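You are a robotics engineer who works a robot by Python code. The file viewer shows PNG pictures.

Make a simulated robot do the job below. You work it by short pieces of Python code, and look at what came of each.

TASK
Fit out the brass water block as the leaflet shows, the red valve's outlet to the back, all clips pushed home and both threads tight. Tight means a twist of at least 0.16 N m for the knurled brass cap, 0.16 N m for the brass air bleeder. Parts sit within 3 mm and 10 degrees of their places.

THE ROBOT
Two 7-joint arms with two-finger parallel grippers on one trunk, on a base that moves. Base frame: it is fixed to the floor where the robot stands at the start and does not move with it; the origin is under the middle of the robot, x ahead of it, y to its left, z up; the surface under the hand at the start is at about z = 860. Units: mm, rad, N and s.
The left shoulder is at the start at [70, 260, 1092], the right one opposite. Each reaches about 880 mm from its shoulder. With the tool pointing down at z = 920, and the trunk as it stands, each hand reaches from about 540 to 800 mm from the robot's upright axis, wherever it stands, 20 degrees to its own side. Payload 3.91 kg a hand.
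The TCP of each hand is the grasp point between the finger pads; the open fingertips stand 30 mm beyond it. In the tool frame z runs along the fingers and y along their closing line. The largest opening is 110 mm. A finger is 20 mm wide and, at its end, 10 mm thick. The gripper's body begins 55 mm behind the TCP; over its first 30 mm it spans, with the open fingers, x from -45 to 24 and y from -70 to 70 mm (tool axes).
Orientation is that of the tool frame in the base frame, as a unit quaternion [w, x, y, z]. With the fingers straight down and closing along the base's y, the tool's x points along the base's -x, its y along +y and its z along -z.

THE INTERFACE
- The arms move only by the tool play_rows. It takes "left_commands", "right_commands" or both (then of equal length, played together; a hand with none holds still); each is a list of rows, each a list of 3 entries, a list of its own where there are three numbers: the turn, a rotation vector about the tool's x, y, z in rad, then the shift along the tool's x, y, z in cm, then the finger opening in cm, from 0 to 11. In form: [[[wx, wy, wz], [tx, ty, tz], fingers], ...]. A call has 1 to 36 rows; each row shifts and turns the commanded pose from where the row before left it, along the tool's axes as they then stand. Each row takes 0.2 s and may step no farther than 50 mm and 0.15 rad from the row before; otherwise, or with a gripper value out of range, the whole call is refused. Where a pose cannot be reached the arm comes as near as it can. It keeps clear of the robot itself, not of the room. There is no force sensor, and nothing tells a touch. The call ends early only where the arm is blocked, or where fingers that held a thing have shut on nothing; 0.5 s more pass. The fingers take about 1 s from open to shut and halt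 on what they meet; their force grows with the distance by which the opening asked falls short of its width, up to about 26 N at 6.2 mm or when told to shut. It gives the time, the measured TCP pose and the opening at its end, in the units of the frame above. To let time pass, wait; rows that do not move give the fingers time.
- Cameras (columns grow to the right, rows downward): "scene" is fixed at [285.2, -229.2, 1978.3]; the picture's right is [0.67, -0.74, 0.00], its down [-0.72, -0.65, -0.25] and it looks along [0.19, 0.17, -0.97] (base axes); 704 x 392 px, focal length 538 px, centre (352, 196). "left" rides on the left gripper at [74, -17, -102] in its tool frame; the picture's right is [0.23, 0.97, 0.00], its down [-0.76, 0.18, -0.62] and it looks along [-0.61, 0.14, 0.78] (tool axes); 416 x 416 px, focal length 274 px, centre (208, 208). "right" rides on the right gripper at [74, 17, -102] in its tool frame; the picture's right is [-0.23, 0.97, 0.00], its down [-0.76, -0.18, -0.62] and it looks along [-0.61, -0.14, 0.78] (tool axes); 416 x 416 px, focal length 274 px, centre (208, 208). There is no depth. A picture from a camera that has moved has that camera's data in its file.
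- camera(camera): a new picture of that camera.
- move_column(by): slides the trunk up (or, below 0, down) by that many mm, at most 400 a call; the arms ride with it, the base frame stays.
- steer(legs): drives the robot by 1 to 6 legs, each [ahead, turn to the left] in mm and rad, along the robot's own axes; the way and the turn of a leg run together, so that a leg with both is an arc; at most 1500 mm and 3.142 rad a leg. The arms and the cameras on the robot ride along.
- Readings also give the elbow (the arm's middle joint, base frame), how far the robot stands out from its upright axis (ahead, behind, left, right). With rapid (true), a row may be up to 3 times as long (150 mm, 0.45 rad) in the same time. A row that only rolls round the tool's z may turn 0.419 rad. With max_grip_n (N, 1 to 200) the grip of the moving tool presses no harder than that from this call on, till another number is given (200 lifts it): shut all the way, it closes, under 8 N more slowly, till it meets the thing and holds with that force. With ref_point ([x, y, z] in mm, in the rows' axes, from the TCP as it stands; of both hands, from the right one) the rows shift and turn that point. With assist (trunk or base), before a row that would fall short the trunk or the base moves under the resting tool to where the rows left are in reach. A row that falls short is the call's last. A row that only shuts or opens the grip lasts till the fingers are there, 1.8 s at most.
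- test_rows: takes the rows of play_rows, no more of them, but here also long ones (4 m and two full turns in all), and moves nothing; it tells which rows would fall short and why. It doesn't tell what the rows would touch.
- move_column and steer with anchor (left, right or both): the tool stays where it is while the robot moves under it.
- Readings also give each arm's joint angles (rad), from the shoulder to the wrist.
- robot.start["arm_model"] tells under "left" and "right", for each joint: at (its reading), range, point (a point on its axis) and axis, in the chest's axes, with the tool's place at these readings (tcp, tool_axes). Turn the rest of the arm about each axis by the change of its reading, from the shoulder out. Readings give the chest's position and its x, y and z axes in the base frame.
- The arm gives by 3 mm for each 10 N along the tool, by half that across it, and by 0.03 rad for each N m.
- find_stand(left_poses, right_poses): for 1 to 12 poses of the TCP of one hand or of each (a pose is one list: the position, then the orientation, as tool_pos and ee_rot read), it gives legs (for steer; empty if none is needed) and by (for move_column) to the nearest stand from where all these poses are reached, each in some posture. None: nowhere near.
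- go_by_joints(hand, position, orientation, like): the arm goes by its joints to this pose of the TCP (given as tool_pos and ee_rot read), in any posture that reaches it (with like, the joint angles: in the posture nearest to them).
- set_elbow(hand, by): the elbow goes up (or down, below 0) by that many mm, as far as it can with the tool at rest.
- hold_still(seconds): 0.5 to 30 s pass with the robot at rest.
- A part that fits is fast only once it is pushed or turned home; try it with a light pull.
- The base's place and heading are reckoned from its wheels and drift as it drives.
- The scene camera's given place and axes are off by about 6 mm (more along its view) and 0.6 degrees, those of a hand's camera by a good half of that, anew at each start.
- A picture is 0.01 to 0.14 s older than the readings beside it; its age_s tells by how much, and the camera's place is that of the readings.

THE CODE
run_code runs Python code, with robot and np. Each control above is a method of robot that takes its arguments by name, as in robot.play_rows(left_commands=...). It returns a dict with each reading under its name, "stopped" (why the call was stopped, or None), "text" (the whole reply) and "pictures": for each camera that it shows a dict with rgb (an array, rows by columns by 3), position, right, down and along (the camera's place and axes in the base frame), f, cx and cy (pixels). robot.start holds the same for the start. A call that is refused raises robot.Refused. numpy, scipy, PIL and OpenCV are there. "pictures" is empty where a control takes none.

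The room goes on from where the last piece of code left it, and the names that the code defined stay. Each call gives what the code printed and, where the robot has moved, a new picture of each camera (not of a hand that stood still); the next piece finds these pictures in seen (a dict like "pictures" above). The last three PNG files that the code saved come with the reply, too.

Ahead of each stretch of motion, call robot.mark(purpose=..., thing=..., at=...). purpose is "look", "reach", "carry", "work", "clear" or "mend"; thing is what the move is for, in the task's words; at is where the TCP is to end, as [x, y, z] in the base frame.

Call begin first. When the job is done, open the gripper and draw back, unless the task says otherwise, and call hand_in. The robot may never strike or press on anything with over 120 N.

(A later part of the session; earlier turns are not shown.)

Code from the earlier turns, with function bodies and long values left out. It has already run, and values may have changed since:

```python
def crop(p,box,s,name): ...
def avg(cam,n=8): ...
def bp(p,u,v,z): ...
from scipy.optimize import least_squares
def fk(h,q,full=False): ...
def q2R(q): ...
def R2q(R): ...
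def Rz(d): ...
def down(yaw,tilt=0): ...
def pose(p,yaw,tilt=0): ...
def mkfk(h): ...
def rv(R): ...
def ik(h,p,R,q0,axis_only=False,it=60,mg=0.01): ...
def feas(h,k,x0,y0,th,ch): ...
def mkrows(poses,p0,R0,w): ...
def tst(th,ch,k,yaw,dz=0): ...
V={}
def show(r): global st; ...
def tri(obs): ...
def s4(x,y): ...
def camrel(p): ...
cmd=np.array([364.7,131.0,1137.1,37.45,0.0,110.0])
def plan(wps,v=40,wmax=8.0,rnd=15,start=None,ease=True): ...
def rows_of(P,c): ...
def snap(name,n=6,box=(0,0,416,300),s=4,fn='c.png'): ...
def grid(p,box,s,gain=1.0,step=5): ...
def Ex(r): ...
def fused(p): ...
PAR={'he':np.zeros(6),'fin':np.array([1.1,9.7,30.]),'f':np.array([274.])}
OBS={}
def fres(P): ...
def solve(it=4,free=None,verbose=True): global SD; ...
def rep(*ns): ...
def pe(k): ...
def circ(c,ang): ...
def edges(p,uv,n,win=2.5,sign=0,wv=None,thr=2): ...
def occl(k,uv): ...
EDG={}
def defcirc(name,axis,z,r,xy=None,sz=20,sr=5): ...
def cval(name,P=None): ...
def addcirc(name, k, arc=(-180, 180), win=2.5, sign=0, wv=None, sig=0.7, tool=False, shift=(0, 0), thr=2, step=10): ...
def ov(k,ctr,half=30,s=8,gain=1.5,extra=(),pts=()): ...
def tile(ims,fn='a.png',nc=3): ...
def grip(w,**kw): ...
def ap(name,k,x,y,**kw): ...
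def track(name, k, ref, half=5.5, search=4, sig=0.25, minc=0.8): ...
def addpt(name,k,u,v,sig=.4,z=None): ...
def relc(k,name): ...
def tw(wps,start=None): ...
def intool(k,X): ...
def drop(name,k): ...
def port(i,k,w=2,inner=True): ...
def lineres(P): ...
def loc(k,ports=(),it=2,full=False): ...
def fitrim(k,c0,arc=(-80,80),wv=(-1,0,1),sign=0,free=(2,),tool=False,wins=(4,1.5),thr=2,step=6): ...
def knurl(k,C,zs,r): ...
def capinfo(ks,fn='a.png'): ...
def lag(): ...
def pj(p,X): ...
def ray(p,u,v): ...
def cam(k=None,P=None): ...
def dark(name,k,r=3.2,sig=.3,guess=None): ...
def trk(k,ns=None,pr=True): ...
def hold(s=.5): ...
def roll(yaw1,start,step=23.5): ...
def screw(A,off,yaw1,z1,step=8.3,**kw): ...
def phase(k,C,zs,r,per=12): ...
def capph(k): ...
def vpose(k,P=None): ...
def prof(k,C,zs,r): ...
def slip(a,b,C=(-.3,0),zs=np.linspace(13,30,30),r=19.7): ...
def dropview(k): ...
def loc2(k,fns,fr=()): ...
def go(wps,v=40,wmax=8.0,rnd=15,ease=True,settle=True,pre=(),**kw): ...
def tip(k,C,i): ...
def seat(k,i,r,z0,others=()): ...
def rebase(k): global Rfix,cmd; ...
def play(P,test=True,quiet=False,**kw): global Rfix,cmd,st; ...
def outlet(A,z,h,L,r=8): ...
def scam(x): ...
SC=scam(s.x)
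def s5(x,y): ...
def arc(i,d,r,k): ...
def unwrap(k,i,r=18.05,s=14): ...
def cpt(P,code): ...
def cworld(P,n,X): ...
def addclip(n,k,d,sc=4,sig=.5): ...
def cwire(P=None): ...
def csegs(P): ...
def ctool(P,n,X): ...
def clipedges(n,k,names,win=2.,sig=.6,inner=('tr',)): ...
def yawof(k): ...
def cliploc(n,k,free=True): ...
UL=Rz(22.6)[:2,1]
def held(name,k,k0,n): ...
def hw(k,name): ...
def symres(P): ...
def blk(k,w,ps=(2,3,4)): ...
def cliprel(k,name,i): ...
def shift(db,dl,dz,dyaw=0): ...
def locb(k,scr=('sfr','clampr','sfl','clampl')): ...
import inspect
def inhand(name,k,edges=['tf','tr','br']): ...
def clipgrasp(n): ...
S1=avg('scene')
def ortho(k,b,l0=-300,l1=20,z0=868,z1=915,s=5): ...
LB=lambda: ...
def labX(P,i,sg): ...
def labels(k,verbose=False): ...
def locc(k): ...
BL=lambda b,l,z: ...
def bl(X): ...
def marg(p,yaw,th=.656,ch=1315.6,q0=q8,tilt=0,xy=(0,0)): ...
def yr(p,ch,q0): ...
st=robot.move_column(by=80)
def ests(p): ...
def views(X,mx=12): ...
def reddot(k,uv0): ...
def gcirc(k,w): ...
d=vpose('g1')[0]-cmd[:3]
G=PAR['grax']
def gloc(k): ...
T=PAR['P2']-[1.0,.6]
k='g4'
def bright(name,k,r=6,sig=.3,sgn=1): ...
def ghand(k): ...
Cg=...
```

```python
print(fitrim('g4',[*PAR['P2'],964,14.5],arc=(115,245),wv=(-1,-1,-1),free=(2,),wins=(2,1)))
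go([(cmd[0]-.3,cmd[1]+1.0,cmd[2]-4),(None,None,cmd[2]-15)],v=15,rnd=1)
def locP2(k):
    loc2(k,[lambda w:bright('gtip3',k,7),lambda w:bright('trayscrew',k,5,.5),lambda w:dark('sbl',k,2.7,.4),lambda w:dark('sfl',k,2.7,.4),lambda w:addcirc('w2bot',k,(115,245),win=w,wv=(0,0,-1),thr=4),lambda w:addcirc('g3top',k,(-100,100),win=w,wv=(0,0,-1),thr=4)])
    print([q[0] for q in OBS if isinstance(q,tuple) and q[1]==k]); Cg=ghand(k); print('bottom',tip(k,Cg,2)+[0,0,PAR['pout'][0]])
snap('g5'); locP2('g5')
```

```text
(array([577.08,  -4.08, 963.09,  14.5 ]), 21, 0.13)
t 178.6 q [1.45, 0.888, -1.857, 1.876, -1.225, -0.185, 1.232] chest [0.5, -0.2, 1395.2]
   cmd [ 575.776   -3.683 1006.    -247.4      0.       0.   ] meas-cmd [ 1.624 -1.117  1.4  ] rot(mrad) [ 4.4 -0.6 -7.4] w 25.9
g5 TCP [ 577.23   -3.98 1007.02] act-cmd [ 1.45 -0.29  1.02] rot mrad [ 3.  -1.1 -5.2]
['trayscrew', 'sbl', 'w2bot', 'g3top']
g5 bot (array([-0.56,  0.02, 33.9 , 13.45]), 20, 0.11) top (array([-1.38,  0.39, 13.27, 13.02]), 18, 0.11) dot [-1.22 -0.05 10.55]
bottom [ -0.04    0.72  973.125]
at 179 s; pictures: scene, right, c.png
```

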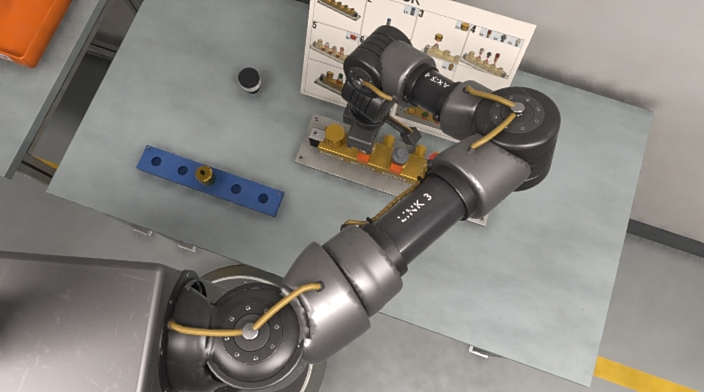

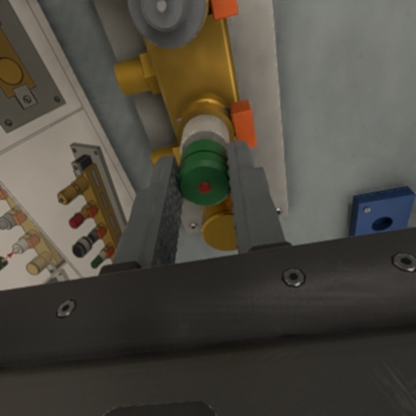

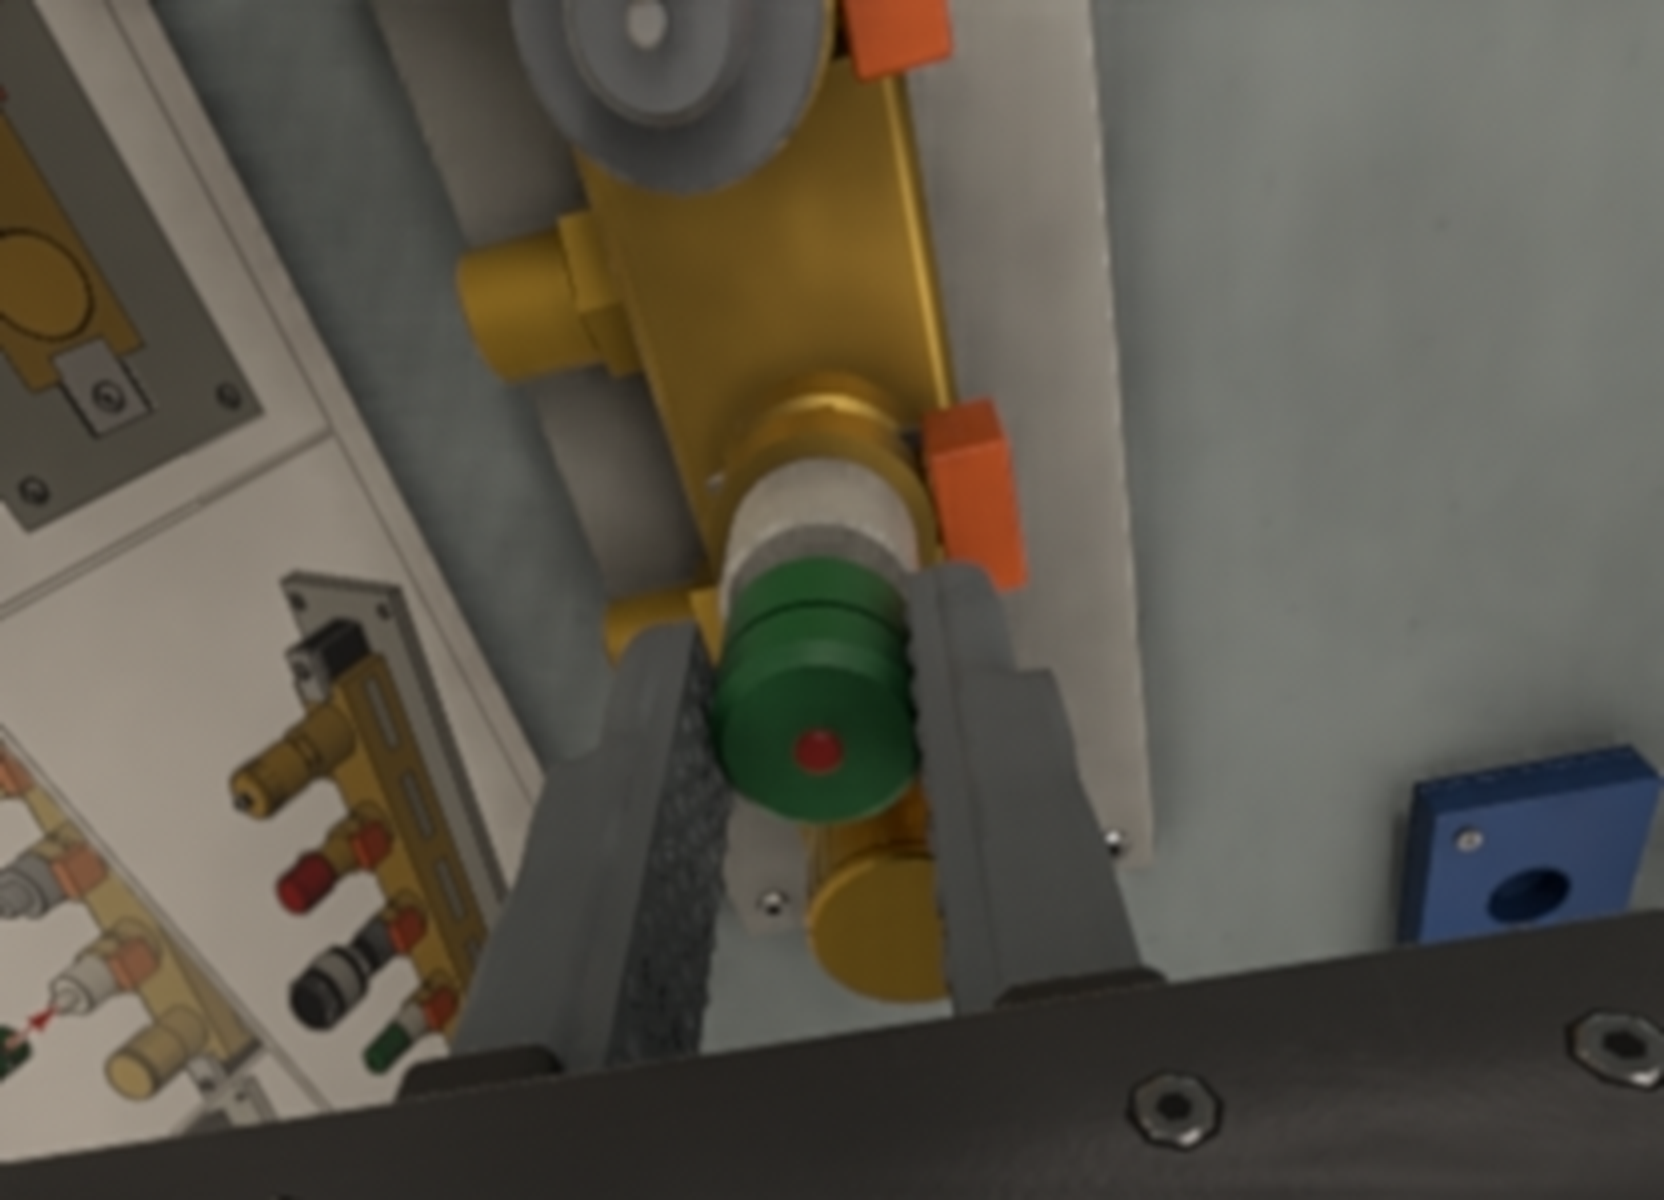

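```python
robot.mark(purpose="work",thing="green head, pressed onto the white insert",at=[float(PAR['P2'][0]),float(PAR['P2'][1]),997.])
go([(cmd[0]+.1,cmd[1]-.6,cmd[2]-1),(None,None,cmd[2]-6)],v=12,rnd=0)
snap('g6',fn=None); locP2('g6')
```

```text
t 179.3 q [1.435, 0.887, -1.859, 1.862, -1.21, -0.194, 1.218] chest [0.5, -0.1, 1395.2]
   cmd [ 575.876   -4.283 1000.    -247.4      0.       0.   ] meas-cmd [2.424 0.783 0.1  ] rot(mrad) [ 7.2 -0.  -7.4] w 25.9
g6 TCP [577.48  -4.45 999.75] act-cmd [ 1.61 -0.17 -0.25] rot mrad [ 5.  -0.7 -5.8]
['gtip3', 'trayscrew', 'sbl', 'w2bot', 'g3top']
g6 bot (array([-0.58,  0.16, 33.9 , 13.45]), 20, 0.11) top (array([-1.38,  0.38, 13.27, 13.02]), 18, 0.11) dot [-1.19 -0.02 10.55]
bottom [  0.06    0.27  965.855]
at 179 s; pictures: scene, right
```

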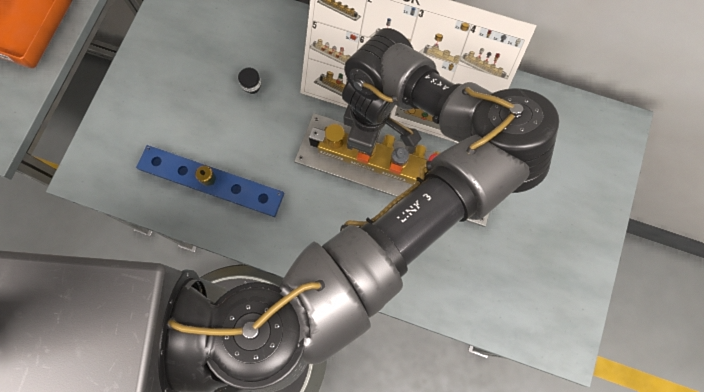

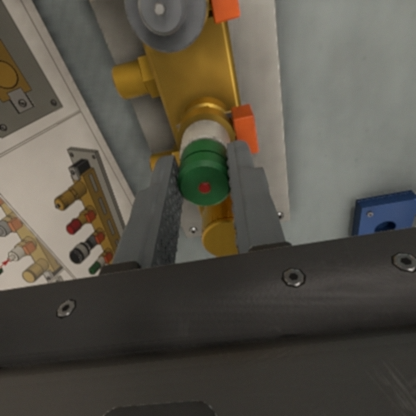

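```python
go([(None,cmd[1]-.15,cmd[2]-8.8)],v=12,rnd=0)
snap('g7'); locP2('g7')
```

```text
t 180.2 q [1.428, 0.885, -1.859, 1.855, -1.204, -0.199, 1.211] chest [-1.5, -0.4, 1396.0]
   cmd [ 575.876   -4.433  991.2   -247.4      0.       0.   ] meas-cmd [ 1.824 -1.167  6.9  ] rot(mrad) [ 5.  -3.3 -3. ] w 26.1
g7 TCP [577.12  -4.62 997.6 ] act-cmd [ 1.24 -0.19  6.4 ] rot mrad [ 4.6 -2.9 -4. ]
['gtip3', 'trayscrew', 'sbl', 'w2bot', 'g3top']
g7 bot (array([-1.11, -0.09, 33.9 , 13.45]), 20, 0.08) top (array([-2.1 ,  0.07, 13.27, 13.02]), 18, 0.13) dot [-1.87 -0.34 10.55]
bottom [ -0.2     0.68  963.705]
at 180 s; pictures: scene, c.png
```

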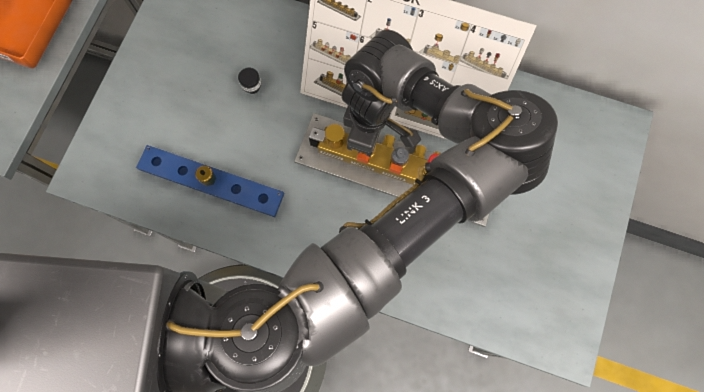

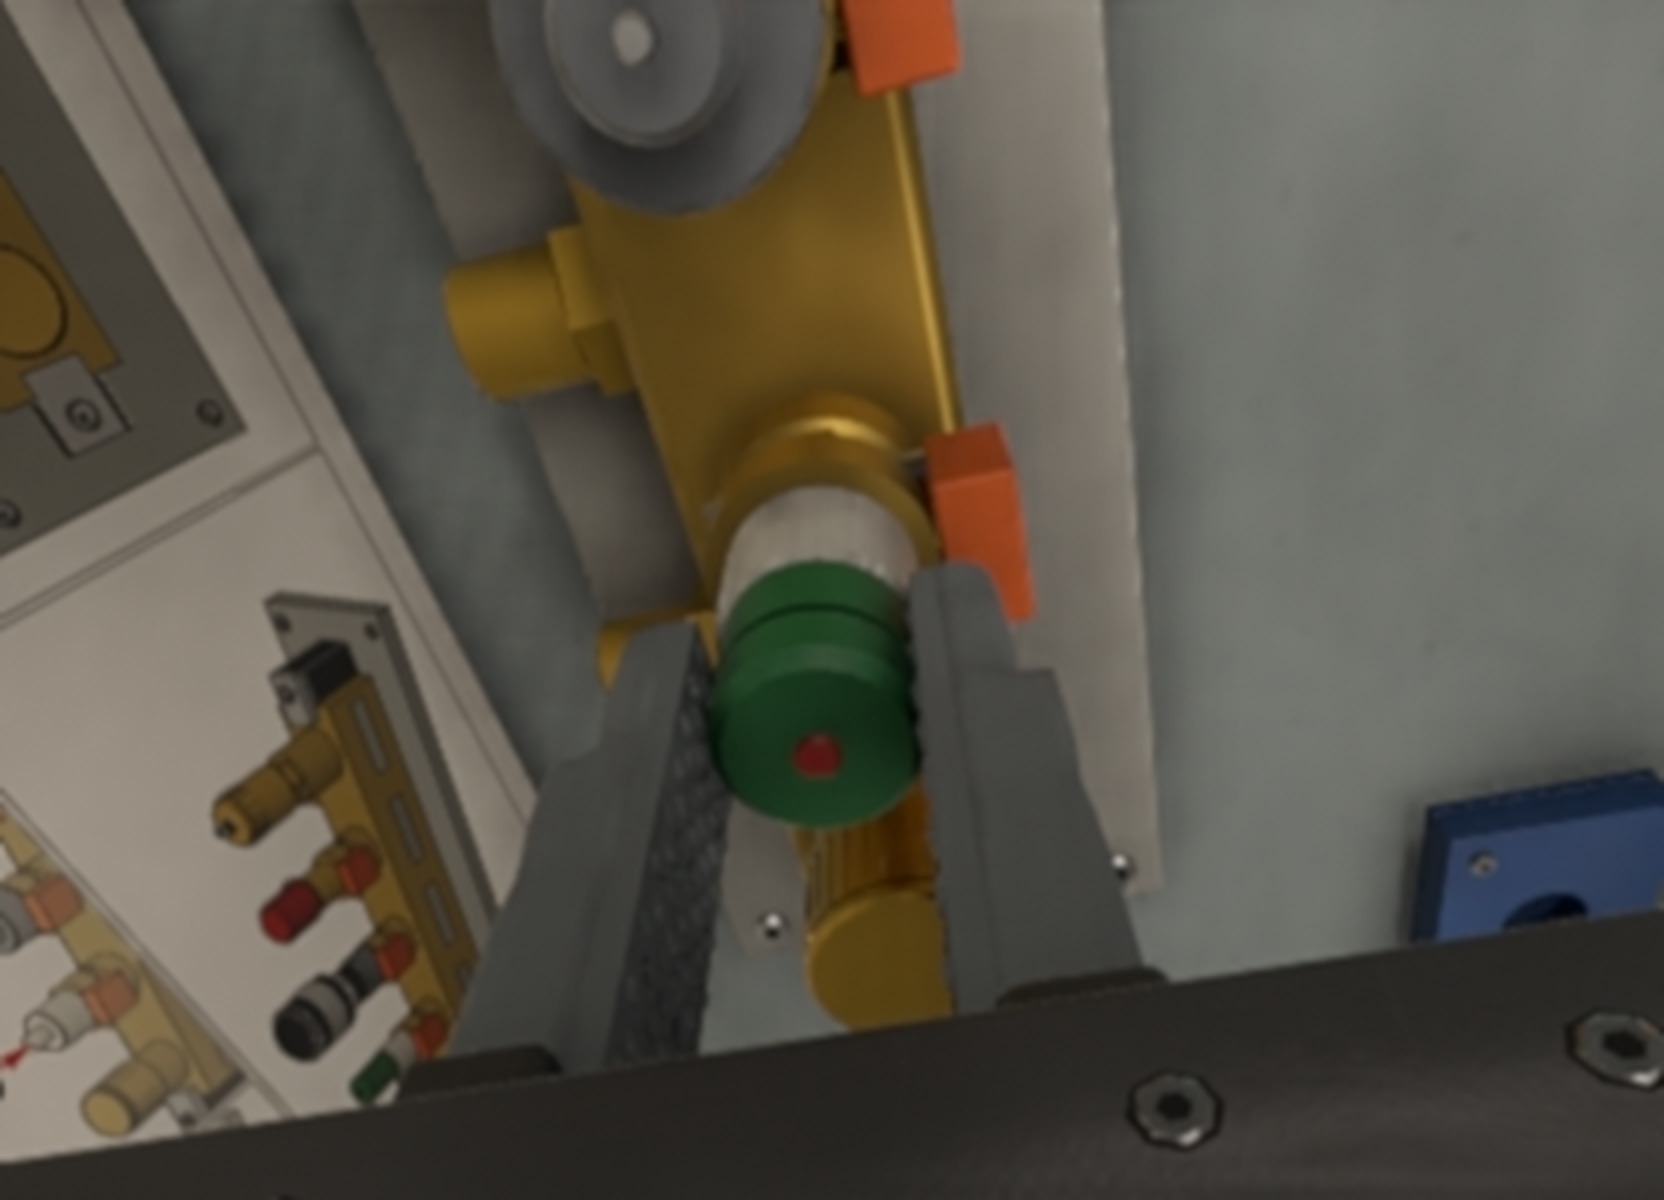

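```python
def gworld(k):
    a=fitrim(k,[*PAR['P2'],964.5,13.45],arc=(115,245),wv=(1,-1,0),free=(2,),thr=1); b=fitrim(k,[*PAR['P2'],985,13.02],arc=(-55,55),wv=(1,-1,0),free=(2,),thr=1)
    uv=reddot(k,pj(cam(k),np.r_[PAR['P2'],988])); zs=np.arange(980,1000,.05); e=np.linalg.norm(pj(cam(k),np.c_[np.tile(PAR['P2'],(len(zs),1)),zs])-uv,axis=1)
    print(k,'bottom z from: bottom rim',a[0][2],'top rim',round(b[0][2]-20.63,2),'dot',round(zs[e.argmin()]-23.38,2),e.min().round(2))
gworld('g6'); gworld('g7')
go([(None,None,cmd[2]+9)],v=15,rnd=0)
snap('g8',fn=None); locP2('g8'); gworld('g8')
```

```text
g6 bottom z from: bottom rim 966.35 top rim 967.07 dot 966.97 0.17
g7 bottom z from: bottom rim 965.22 top rim 965.67 dot 965.67 0.32
t 180.8 q [1.429, 0.888, -1.855, 1.859, -1.21, -0.19, 1.211] chest [0.3, -0.6, 1395.1]
   cmd [ 575.876   -4.433 1000.2   -247.4      0.       0.   ] meas-cmd [ 1.724 -0.767 -1.6  ] rot(mrad) [ 4.4  6.7 -3. ] w 26.0
g8 TCP [577.58  -4.59 997.55] act-cmd [ 1.71 -0.16 -2.65] rot mrad [ 4.2  4.6 -2.9]
['gtip3', 'trayscrew', 'sbl', 'w2bot', 'g3top']
g8 bot (array([-1.09, -0.05, 33.9 , 13.45]), 20, 0.08) top (array([-2.12,  0.07, 13.27, 13.02]), 18, 0.12) dot [-1.9  -0.36 10.55]
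bottom [ -0.02    0.66  963.655]
g8 bottom z from: bottom rim 965.03 top rim 965.62 dot 965.62 0.56
at 181 s; pictures: scene
```

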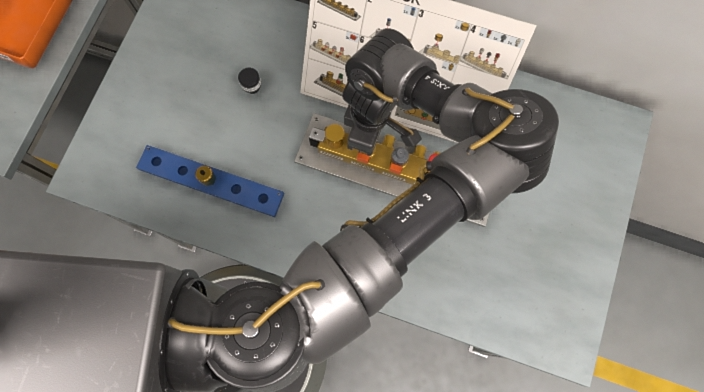

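```python
ks=[]
for k in V:
    try: c=cam(k)
    except Exception: continue
    X=np.array([538,306,890.]); uv=pj(c,X); d=(X-c['position'])@c['along']
    if d>0 and -5<uv[0]<421 and -5<uv[1]<295-uv[0]*.15 and k!='v0': ks.append(k); print(k,uv.round(0),round(d))
tile([grid(S1,(222,52,276,106),10,1.3,step=5)]+[ov(k,np.array((538,306,890.)),27,10,1.6) for k in ks[:5]])
```

```text
v1 [261. 221.] 459
v2 [378. 226.] 321
v27 [  1. 262.] 272
at 181 s; pictures: a.png
```

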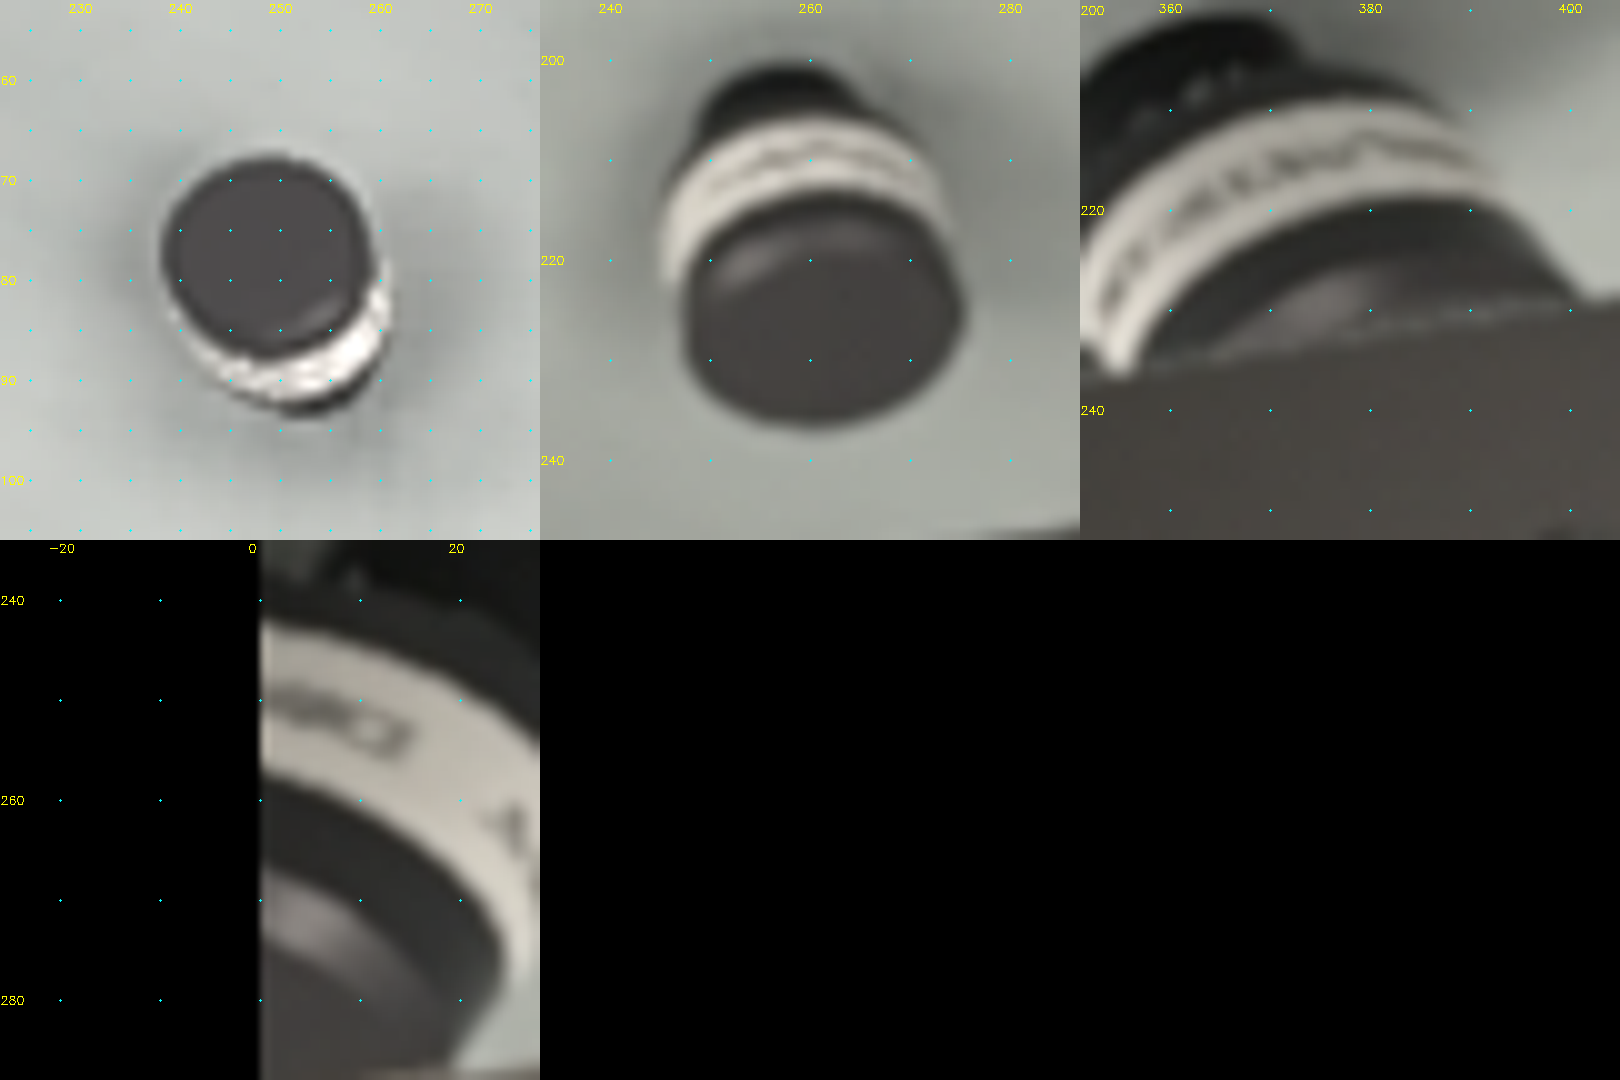

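```python
X,e=tri([(SC,248.4,76.7),(cam('v1'),261.3,227.5)]); print(X,e)
r=22.
for k,(u,v) in (('v1',(261,213.2)),('v2',(376,220)),('v27',(8,259.5))):
    print(k,fitrim(k,[X[0],X[1],X[2]-11,r],arc=(125,235),wv=(1,1,1),free=(2,),wins=(6,2),thr=20),fitrim(k,[X[0],X[1],X[2]-28,r],arc=(125,235),wv=(-1,-1,-1),free=(2,),wins=(6,2),thr=20))
defcirc('aLt','aax',X[2]-11,r,xy=X[:2]); defcirc('aLb','aax',X[2]-28,r); defcirc('atop','aax',X[2]-1,20.5); defcirc('abot','aax',860.9,14.5,sz=.4)
OBS['atie']=(['aLt','aLb'],lambda P:np.array([P['aLt'][1]-P['aLb'][1]])/.05)
def acirc(k,w):
    addcirc('aLt',k,(112,248),win=w,sign=1,thr=8,step=8); addcirc('aLb',k,(130,230),win=w,sign=-1,thr=8,step=8); addcirc('atop',k,(-60,60),win=w,sign=1,thr=5); addcirc('abot',k,(125,235),win=w,sign=1,thr=4)
AF=['aax','aLt','aLb','atop','abot']
for w in(6,3,1.5):
    for k in('v1','v2','v27'): acirc(k,w)
    solve(3,free=AF,verbose=False)
for n in AF: print(n,PAR[n])
tile([ov(k,np.r_[PAR['aax'],885],36,7,1.6) for k in('v1','v2','v27')])
```

```text
[532.778 300.722 912.646] [array([0.21, 0.14]), array([0.31, 0.13])]
v1 (array([532.78, 300.72, 901.83,  22.  ]), 19, 0.01) (array([532.78, 300.72, 884.7 ,  22.  ]), 19, 0.11)
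v2 (array([532.78, 300.72, 901.47,  22.  ]), 7, 0.02) (array([532.78, 300.72, 885.88,  22.  ]), 8, 0.02)
v27 (array([532.78, 300.72, 901.75,  22.  ]), 12, 0.62) (array([532.78, 300.72, 886.11,  22.  ]), 16, 0.86)
aax [534.668 301.634]
aLt [901.78   23.096]
aLb [885.973  23.104]
atop [909.916  21.651]
abot [860.578  16.846]
at 181 s; pictures: a.png
```

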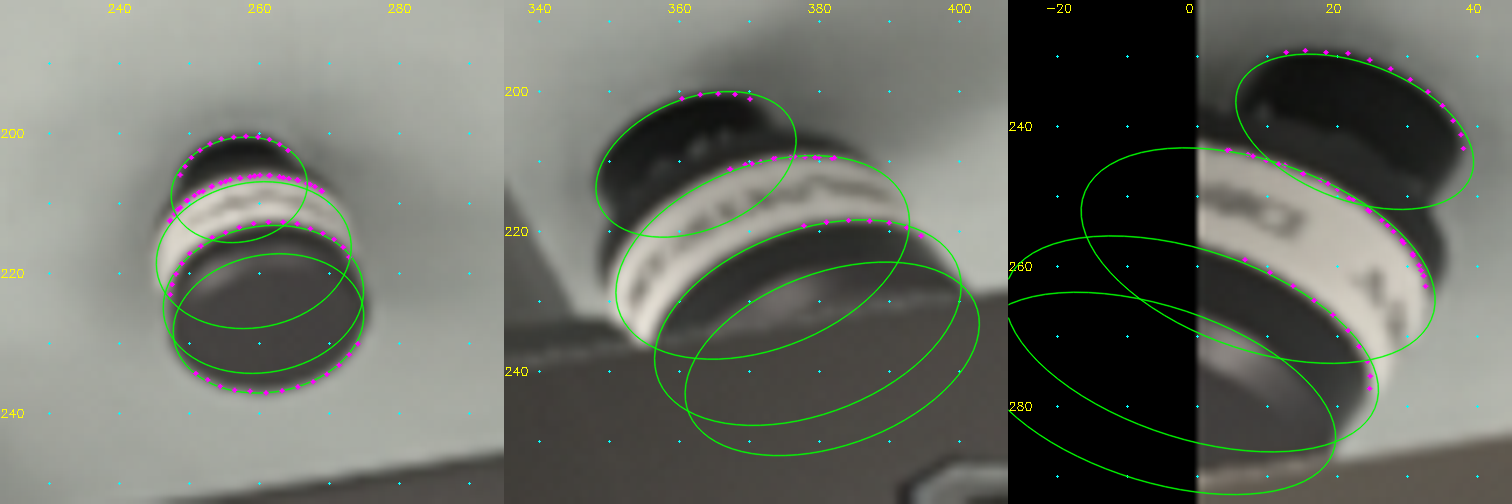

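```python
G=PAR['aax'].copy()
W=[(None,None,1034,None,0,46),(*BL(560,60,0)[:2],1025,None,0,60),(*G,980,None,0,68),(*G,957,None,0,68)]
t=tw(W+[(*G,911)]); print(t); assert 'every row' in t
robot.mark(purpose="clear",thing="green head",at=[float(cmd[0]),float(cmd[1]),1034.])
c=cmd.copy(); c[2]-=1.5; c[5]=42
play([c],test=False,quiet=True)
if st['right_width']<36: grip(42)
robot.mark(purpose="reach",thing="black actuator",at=[float(G[0]),float(G[1]),911.])
go(W,v=42,wmax=7.8,rnd=7)
snap('a1')
def aloc(k):
    vpose(k)
    for w in(5,2.5,1.5):
        acirc(k,w); solve(3,free=AF+[q for q in V if q in('a1','a2')],verbose=False)
    print([(n,PAR[n].round(2).tolist()) for n in AF]); print('bottom in tool',intool(k,cval('abot')[:3]),'Lt',intool(k,cval('aLt')[:3]),'act-cmd',vpose(k)[0]-cmd[:3])
    tile([ov(k,np.r_[PAR['aax'],890],70,6,1.6)])
aloc('a1')
```

```text
every row is in reach
   cmd [ 575.876   -4.433  998.7   -247.4      0.      42.   ] meas-cmd [ 2.024 -0.767  0.   ] rot(mrad) [ 4.4  6.7 -3. ] w 41.6
t 184.2 q [1.374, -0.019, -1.95, 0.808, -1.162, 0.106, 1.154] chest [1.3, 0.4, 1394.3]
   cmd [ 534.668  301.634  957.    -247.4      0.      68.   ] meas-cmd [ 4.432  0.466 -2.5  ] rot(mrad) [-0.6  2.8 -4.6] w 67.1
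[('aax', [534.22, 301.4]), ('aLt', [901.49, 22.56]), ('aLb', [885.68, 22.57]), ('atop', [908.5, 24.09]), ('abot', [860.81, 17.06])]
bottom in tool [-1.183  5.14  92.766] Lt [-1.193  5.169 52.082] act-cmd [ 4.829  0.63  -3.429]
at 184 s; pictures: scene, right, c.png, a.png
```

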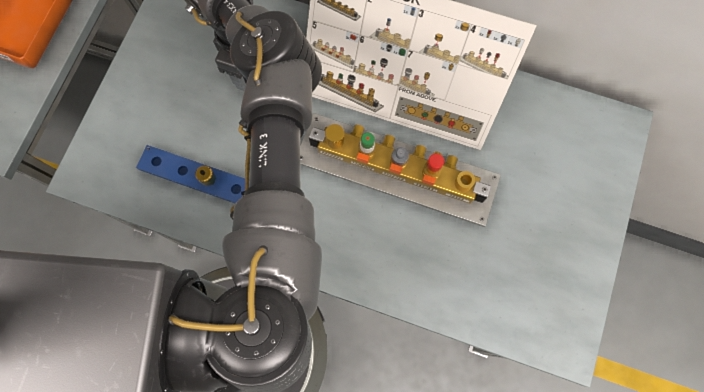

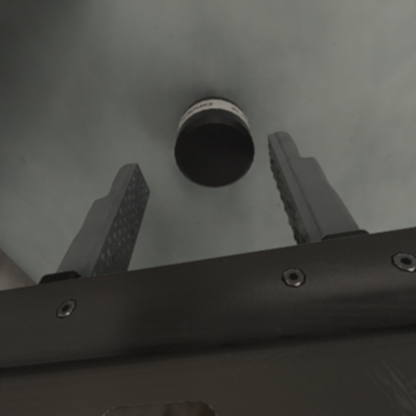

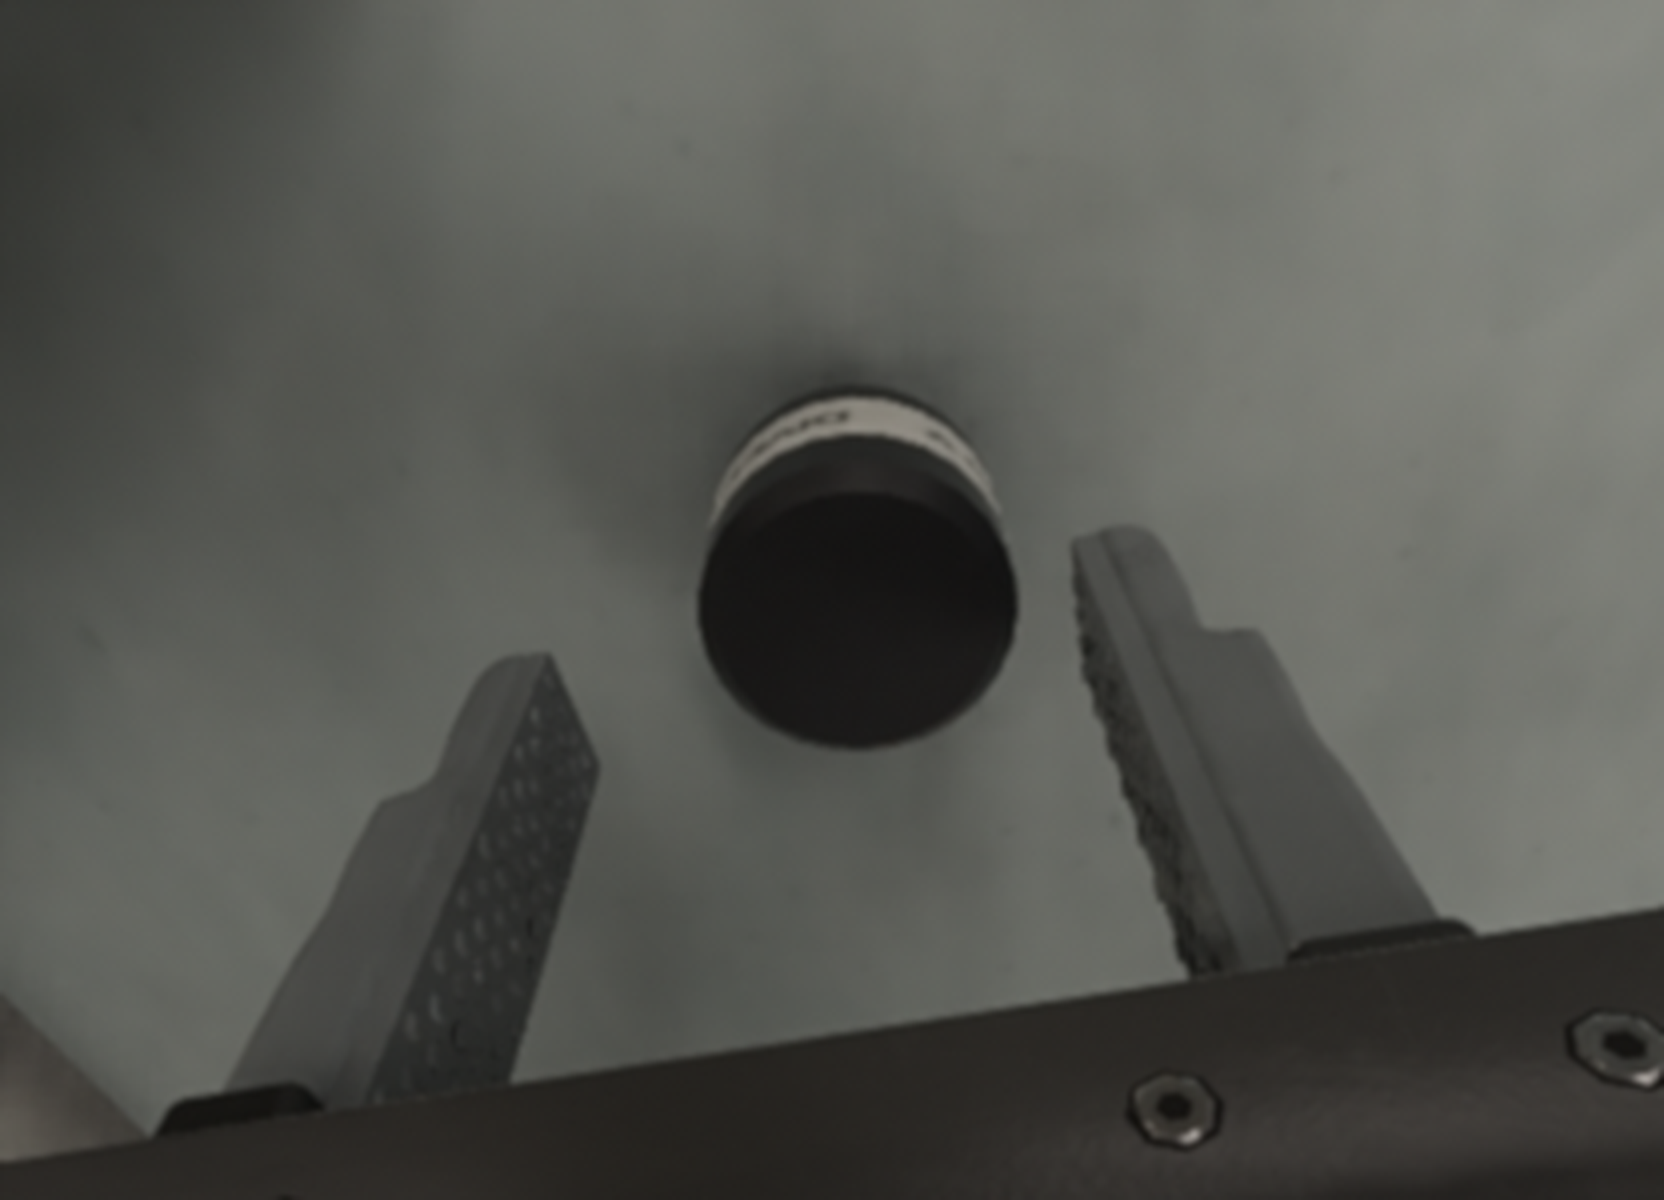

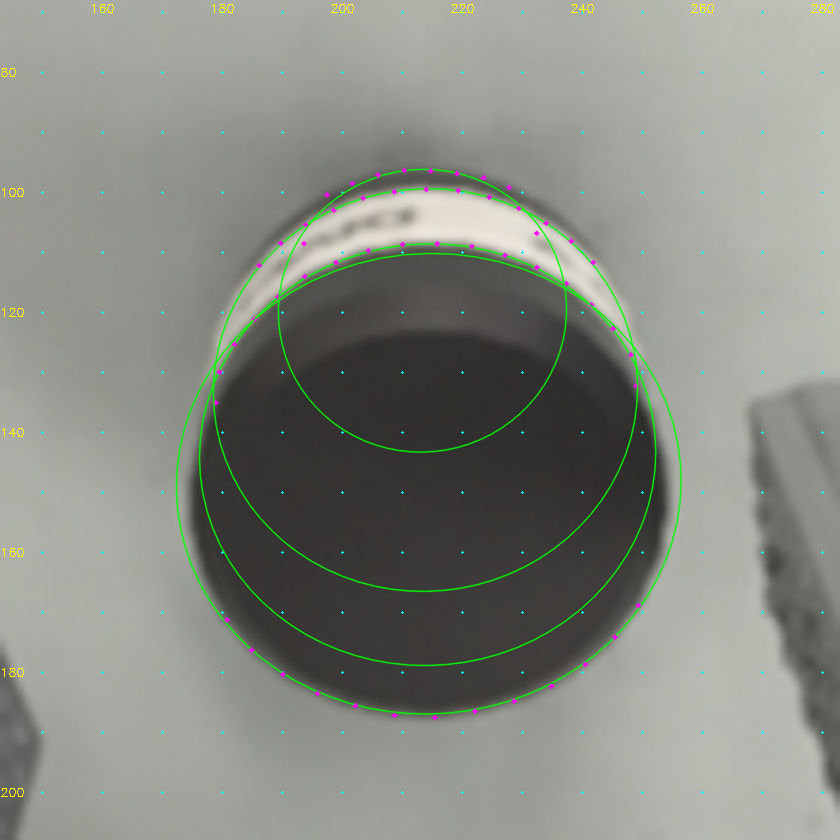

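```python
OBS.pop(('abot','a1'),None); EDG.pop(('abot','a1'),None)
def acirc(k,w):
    addcirc('aLt',k,(112,248),win=w,sign=1,thr=8,step=8); addcirc('aLb',k,(130,230),win=min(w,2),sign=-1,thr=8,step=8); addcirc('atop',k,(-100,100),win=w,sign=1,thr=5,step=8)
    if k[0]=='v': addcirc('abot',k,(125,235),win=w,sign=1,thr=4)
PAR['atop'][:]=(910,22.4)
for k in('v1','v2','v27'): acirc(k,2.5)
aloc('a1')
```

```text
[('aax', [534.26, 301.4]), ('aLt', [901.97, 23.14]), ('aLb', [886.16, 23.15]), ('atop', [909.84, 22.77]), ('abot', [860.57, 16.64])]
bottom in tool [-1.631  5.052 92.654] Lt [-1.625  5.084 51.253] act-cmd [ 4.947  0.216 -3.78 ]
at 184 s; pictures: a.png
```

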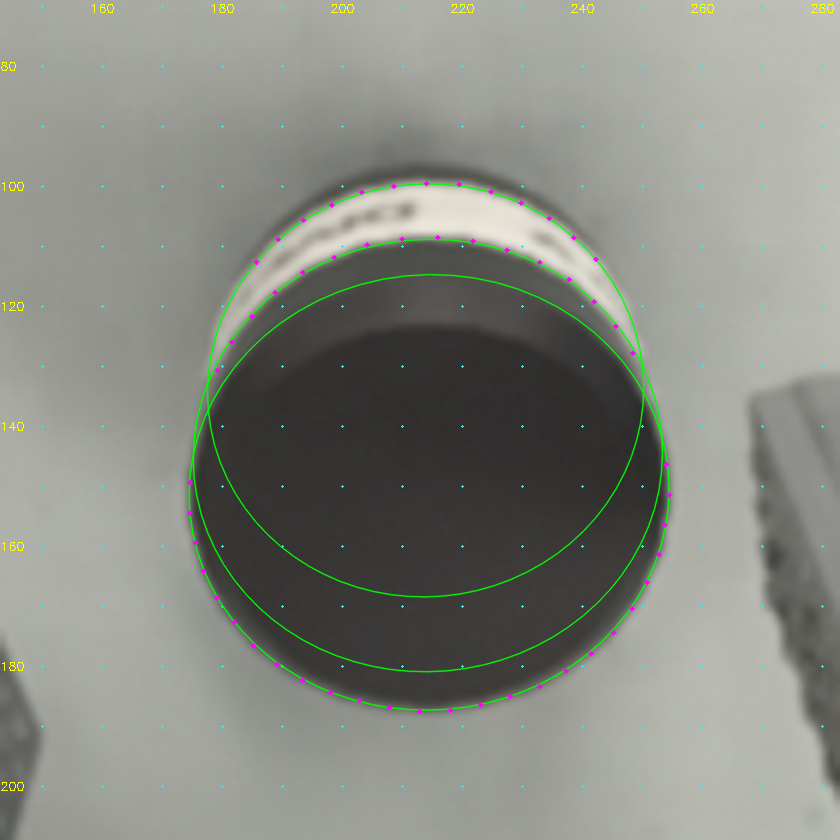

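```python
d=vpose('a1')[0]-cmd[:3]; G=PAR['aax']
go([(G[0]-d[0]+.4,G[1]-d[1],946,None,0,66),(None,None,908.5-d[2],None,0,60)],v=26,rnd=3)
snap('a2',fn=None); aloc('a2')
```

```text
t 185.3 q [1.29, -0.079, -1.998, 0.656, -1.101, 0.134, 1.094] chest [0.1, -0.1, 1394.9]
   cmd [ 529.714  301.184  912.28  -247.4      0.      60.   ] meas-cmd [ 2.286 -0.384 -1.08 ] rot(mrad) [-2.2  3.9 -4.6] w 60.0
[('aax', [533.99, 301.18]), ('aLt', [901.83, 22.96]), ('aLb', [886.22, 22.97]), ('atop', [910.4, 22.74]), ('abot', [860.57, 16.46])]
bottom in tool [ 1.018  0.243 51.443] Lt [ 1.058  0.398 10.177] act-cmd [ 4.278  1.153 -0.273]
at 185 s; pictures: scene, right, a.png
```

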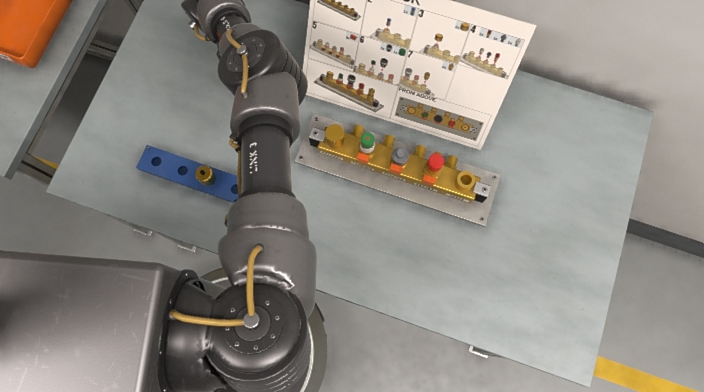

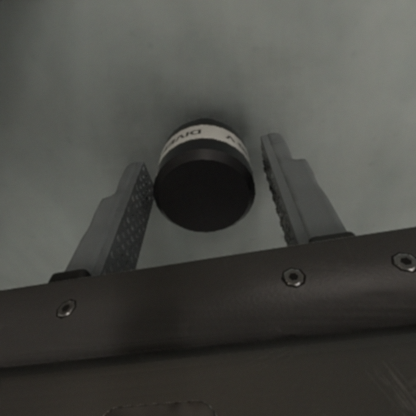

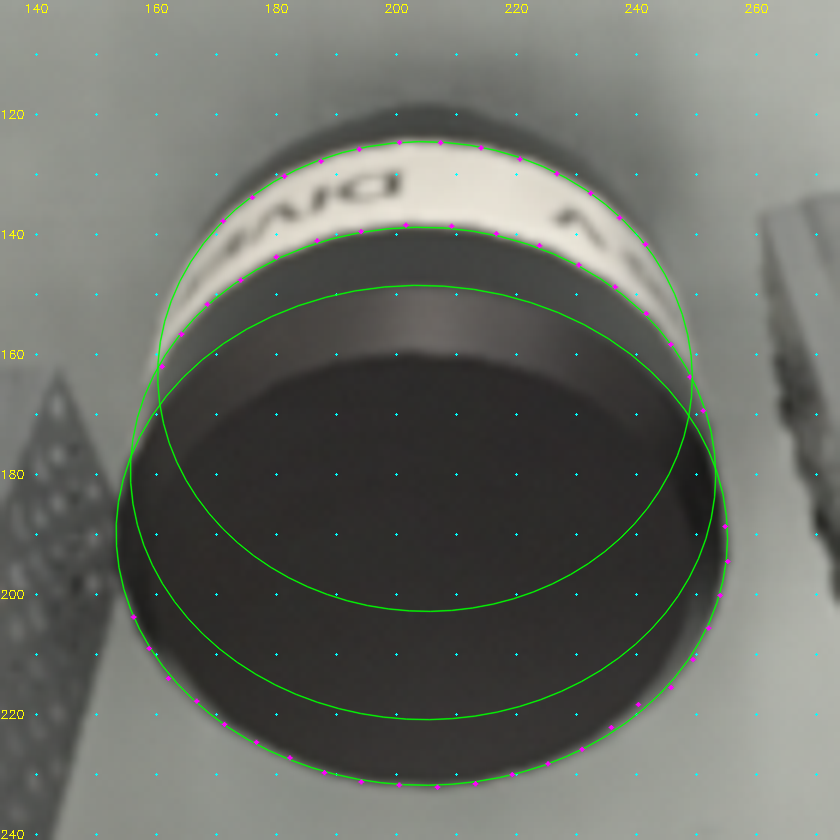

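```python
c1=cmd.copy(); c1[:2]-=.6*UL; c1[2]-=1.8; c2=c1.copy(); c2[5]=0
play([c1,c2],test=False,quiet=True,max_grip_n=26)
if st['right_width']>47: grip(0)
assert 42<st['right_width']<47
snap('a3',fn=None)
def ahand(k,z0=None):
    dz=[PAR[n][0]-PAR['abot'][0] for n in('aLb','aLt','atop')]; c=cam(); x=np.array([0,0,z0 or 49.5,0,0.])
    Cs=lambda x:[np.array([x[0]+x[3]*d,x[1]+x[4]*d,x[2]-d,PAR[n][1]]) for n,d in zip(('aLb','aLt','atop'),dz)]
    def pts(C,ang,x):
        P=circ(C,ang); P[:,2]+=(P[:,0]-C[0])*x[3]+(P[:,1]-C[1])*x[4]; return P
    for w in(4,2,1.5):
        E=[]
        for C,ar,sg in zip(Cs(x),((130,230),(115,245),(-75,75)),(-1,1,1)):
            a0=np.degrees(np.arctan2(C[1]-c['position'][1],C[0]-c['position'][0])); ang=a0+np.arange(ar[0],ar[1]+.1,5)
            uv=pj(c,pts(C,ang,x)); tg=pj(c,circ(C,ang+1))-pj(c,circ(C,ang-1)); n=np.c_[tg[:,1],-tg[:,0]]; n/=np.linalg.norm(n,axis=1)[:,None]; n*=np.sign(((uv-pj(c,C[:3]))*n).sum(1))[:,None]
            e,ok=edges(V[k],uv,n,w,sg,None,4); ok&=~occl(k,e); E.append((e[ok],n[ok],ang[ok]))
        f=lambda x:np.concatenate([((pj(c,pts(C,a,x))-e)*n).sum(1) for C,(e,n,a) in zip(Cs(x),E)]+[[(x[2]-(z0 or 49.5))/2,x[3]/.05,x[4]/.01]])
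        s=least_squares(f,x,loss='cauchy',f_scale=.5); x=s.x
    EDG[('tmp',k)]=(np.vstack([e[0] for e in E]),True)
    print(k,'bottom in tool',x[:3].round(2),'tilt deg',np.degrees(x[3:]).round(2),[len(e[0]) for e in E],np.median(abs(s.fun)).round(2)); return x
ahand('a2',51.4); ahand('a3')
robot.mark(purpose="carry",thing="black actuator",at=[float(PAR['P3'][0]),float(PAR['P3'][1]),1008.])
T=PAR['P3']-[1.2,0]
go([(None,None,945),(*BL(548,70,0)[:2],1052),(*BL(531,-105,0)[:2],1062),(*T,1060),(*T,1035)],v=42,wmax=7.8,rnd=6)
snap('a4'); Ca=ahand('a4')
```

```text
cmd [ 529.945  300.63   910.48  -247.4      0.       0.   ] meas-cmd [3.955 0.37  0.12 ] rot(mrad) [ 0.   0.  -7.4] w 45.3
a2 bottom in tool [ 0.6   0.36 51.5 ] tilt deg [0.62 0.11] [21, 27, 30] 0.14
a3 bottom in tool [-0.05  0.07 49.06] tilt deg [0.76 0.03] [21, 22, 25] 0.13
t 190.1 q [1.583, 1.058, -1.965, 1.906, -1.203, -0.117, 1.089] chest [1.2, -0.5, 1396.4]
   cmd [ 602.784  -68.663 1035.    -247.4      0.       0.   ] meas-cmd [ 3.216 -2.737 -1.5  ] rot(mrad) [ 3.3 -2.2 -3. ] w 45.3
a4 bottom in tool [-0.09  0.05 49.19] tilt deg [0.76 0.06] [21, 22, 24] 0.13
at 190 s; pictures: scene, right, c.png
```

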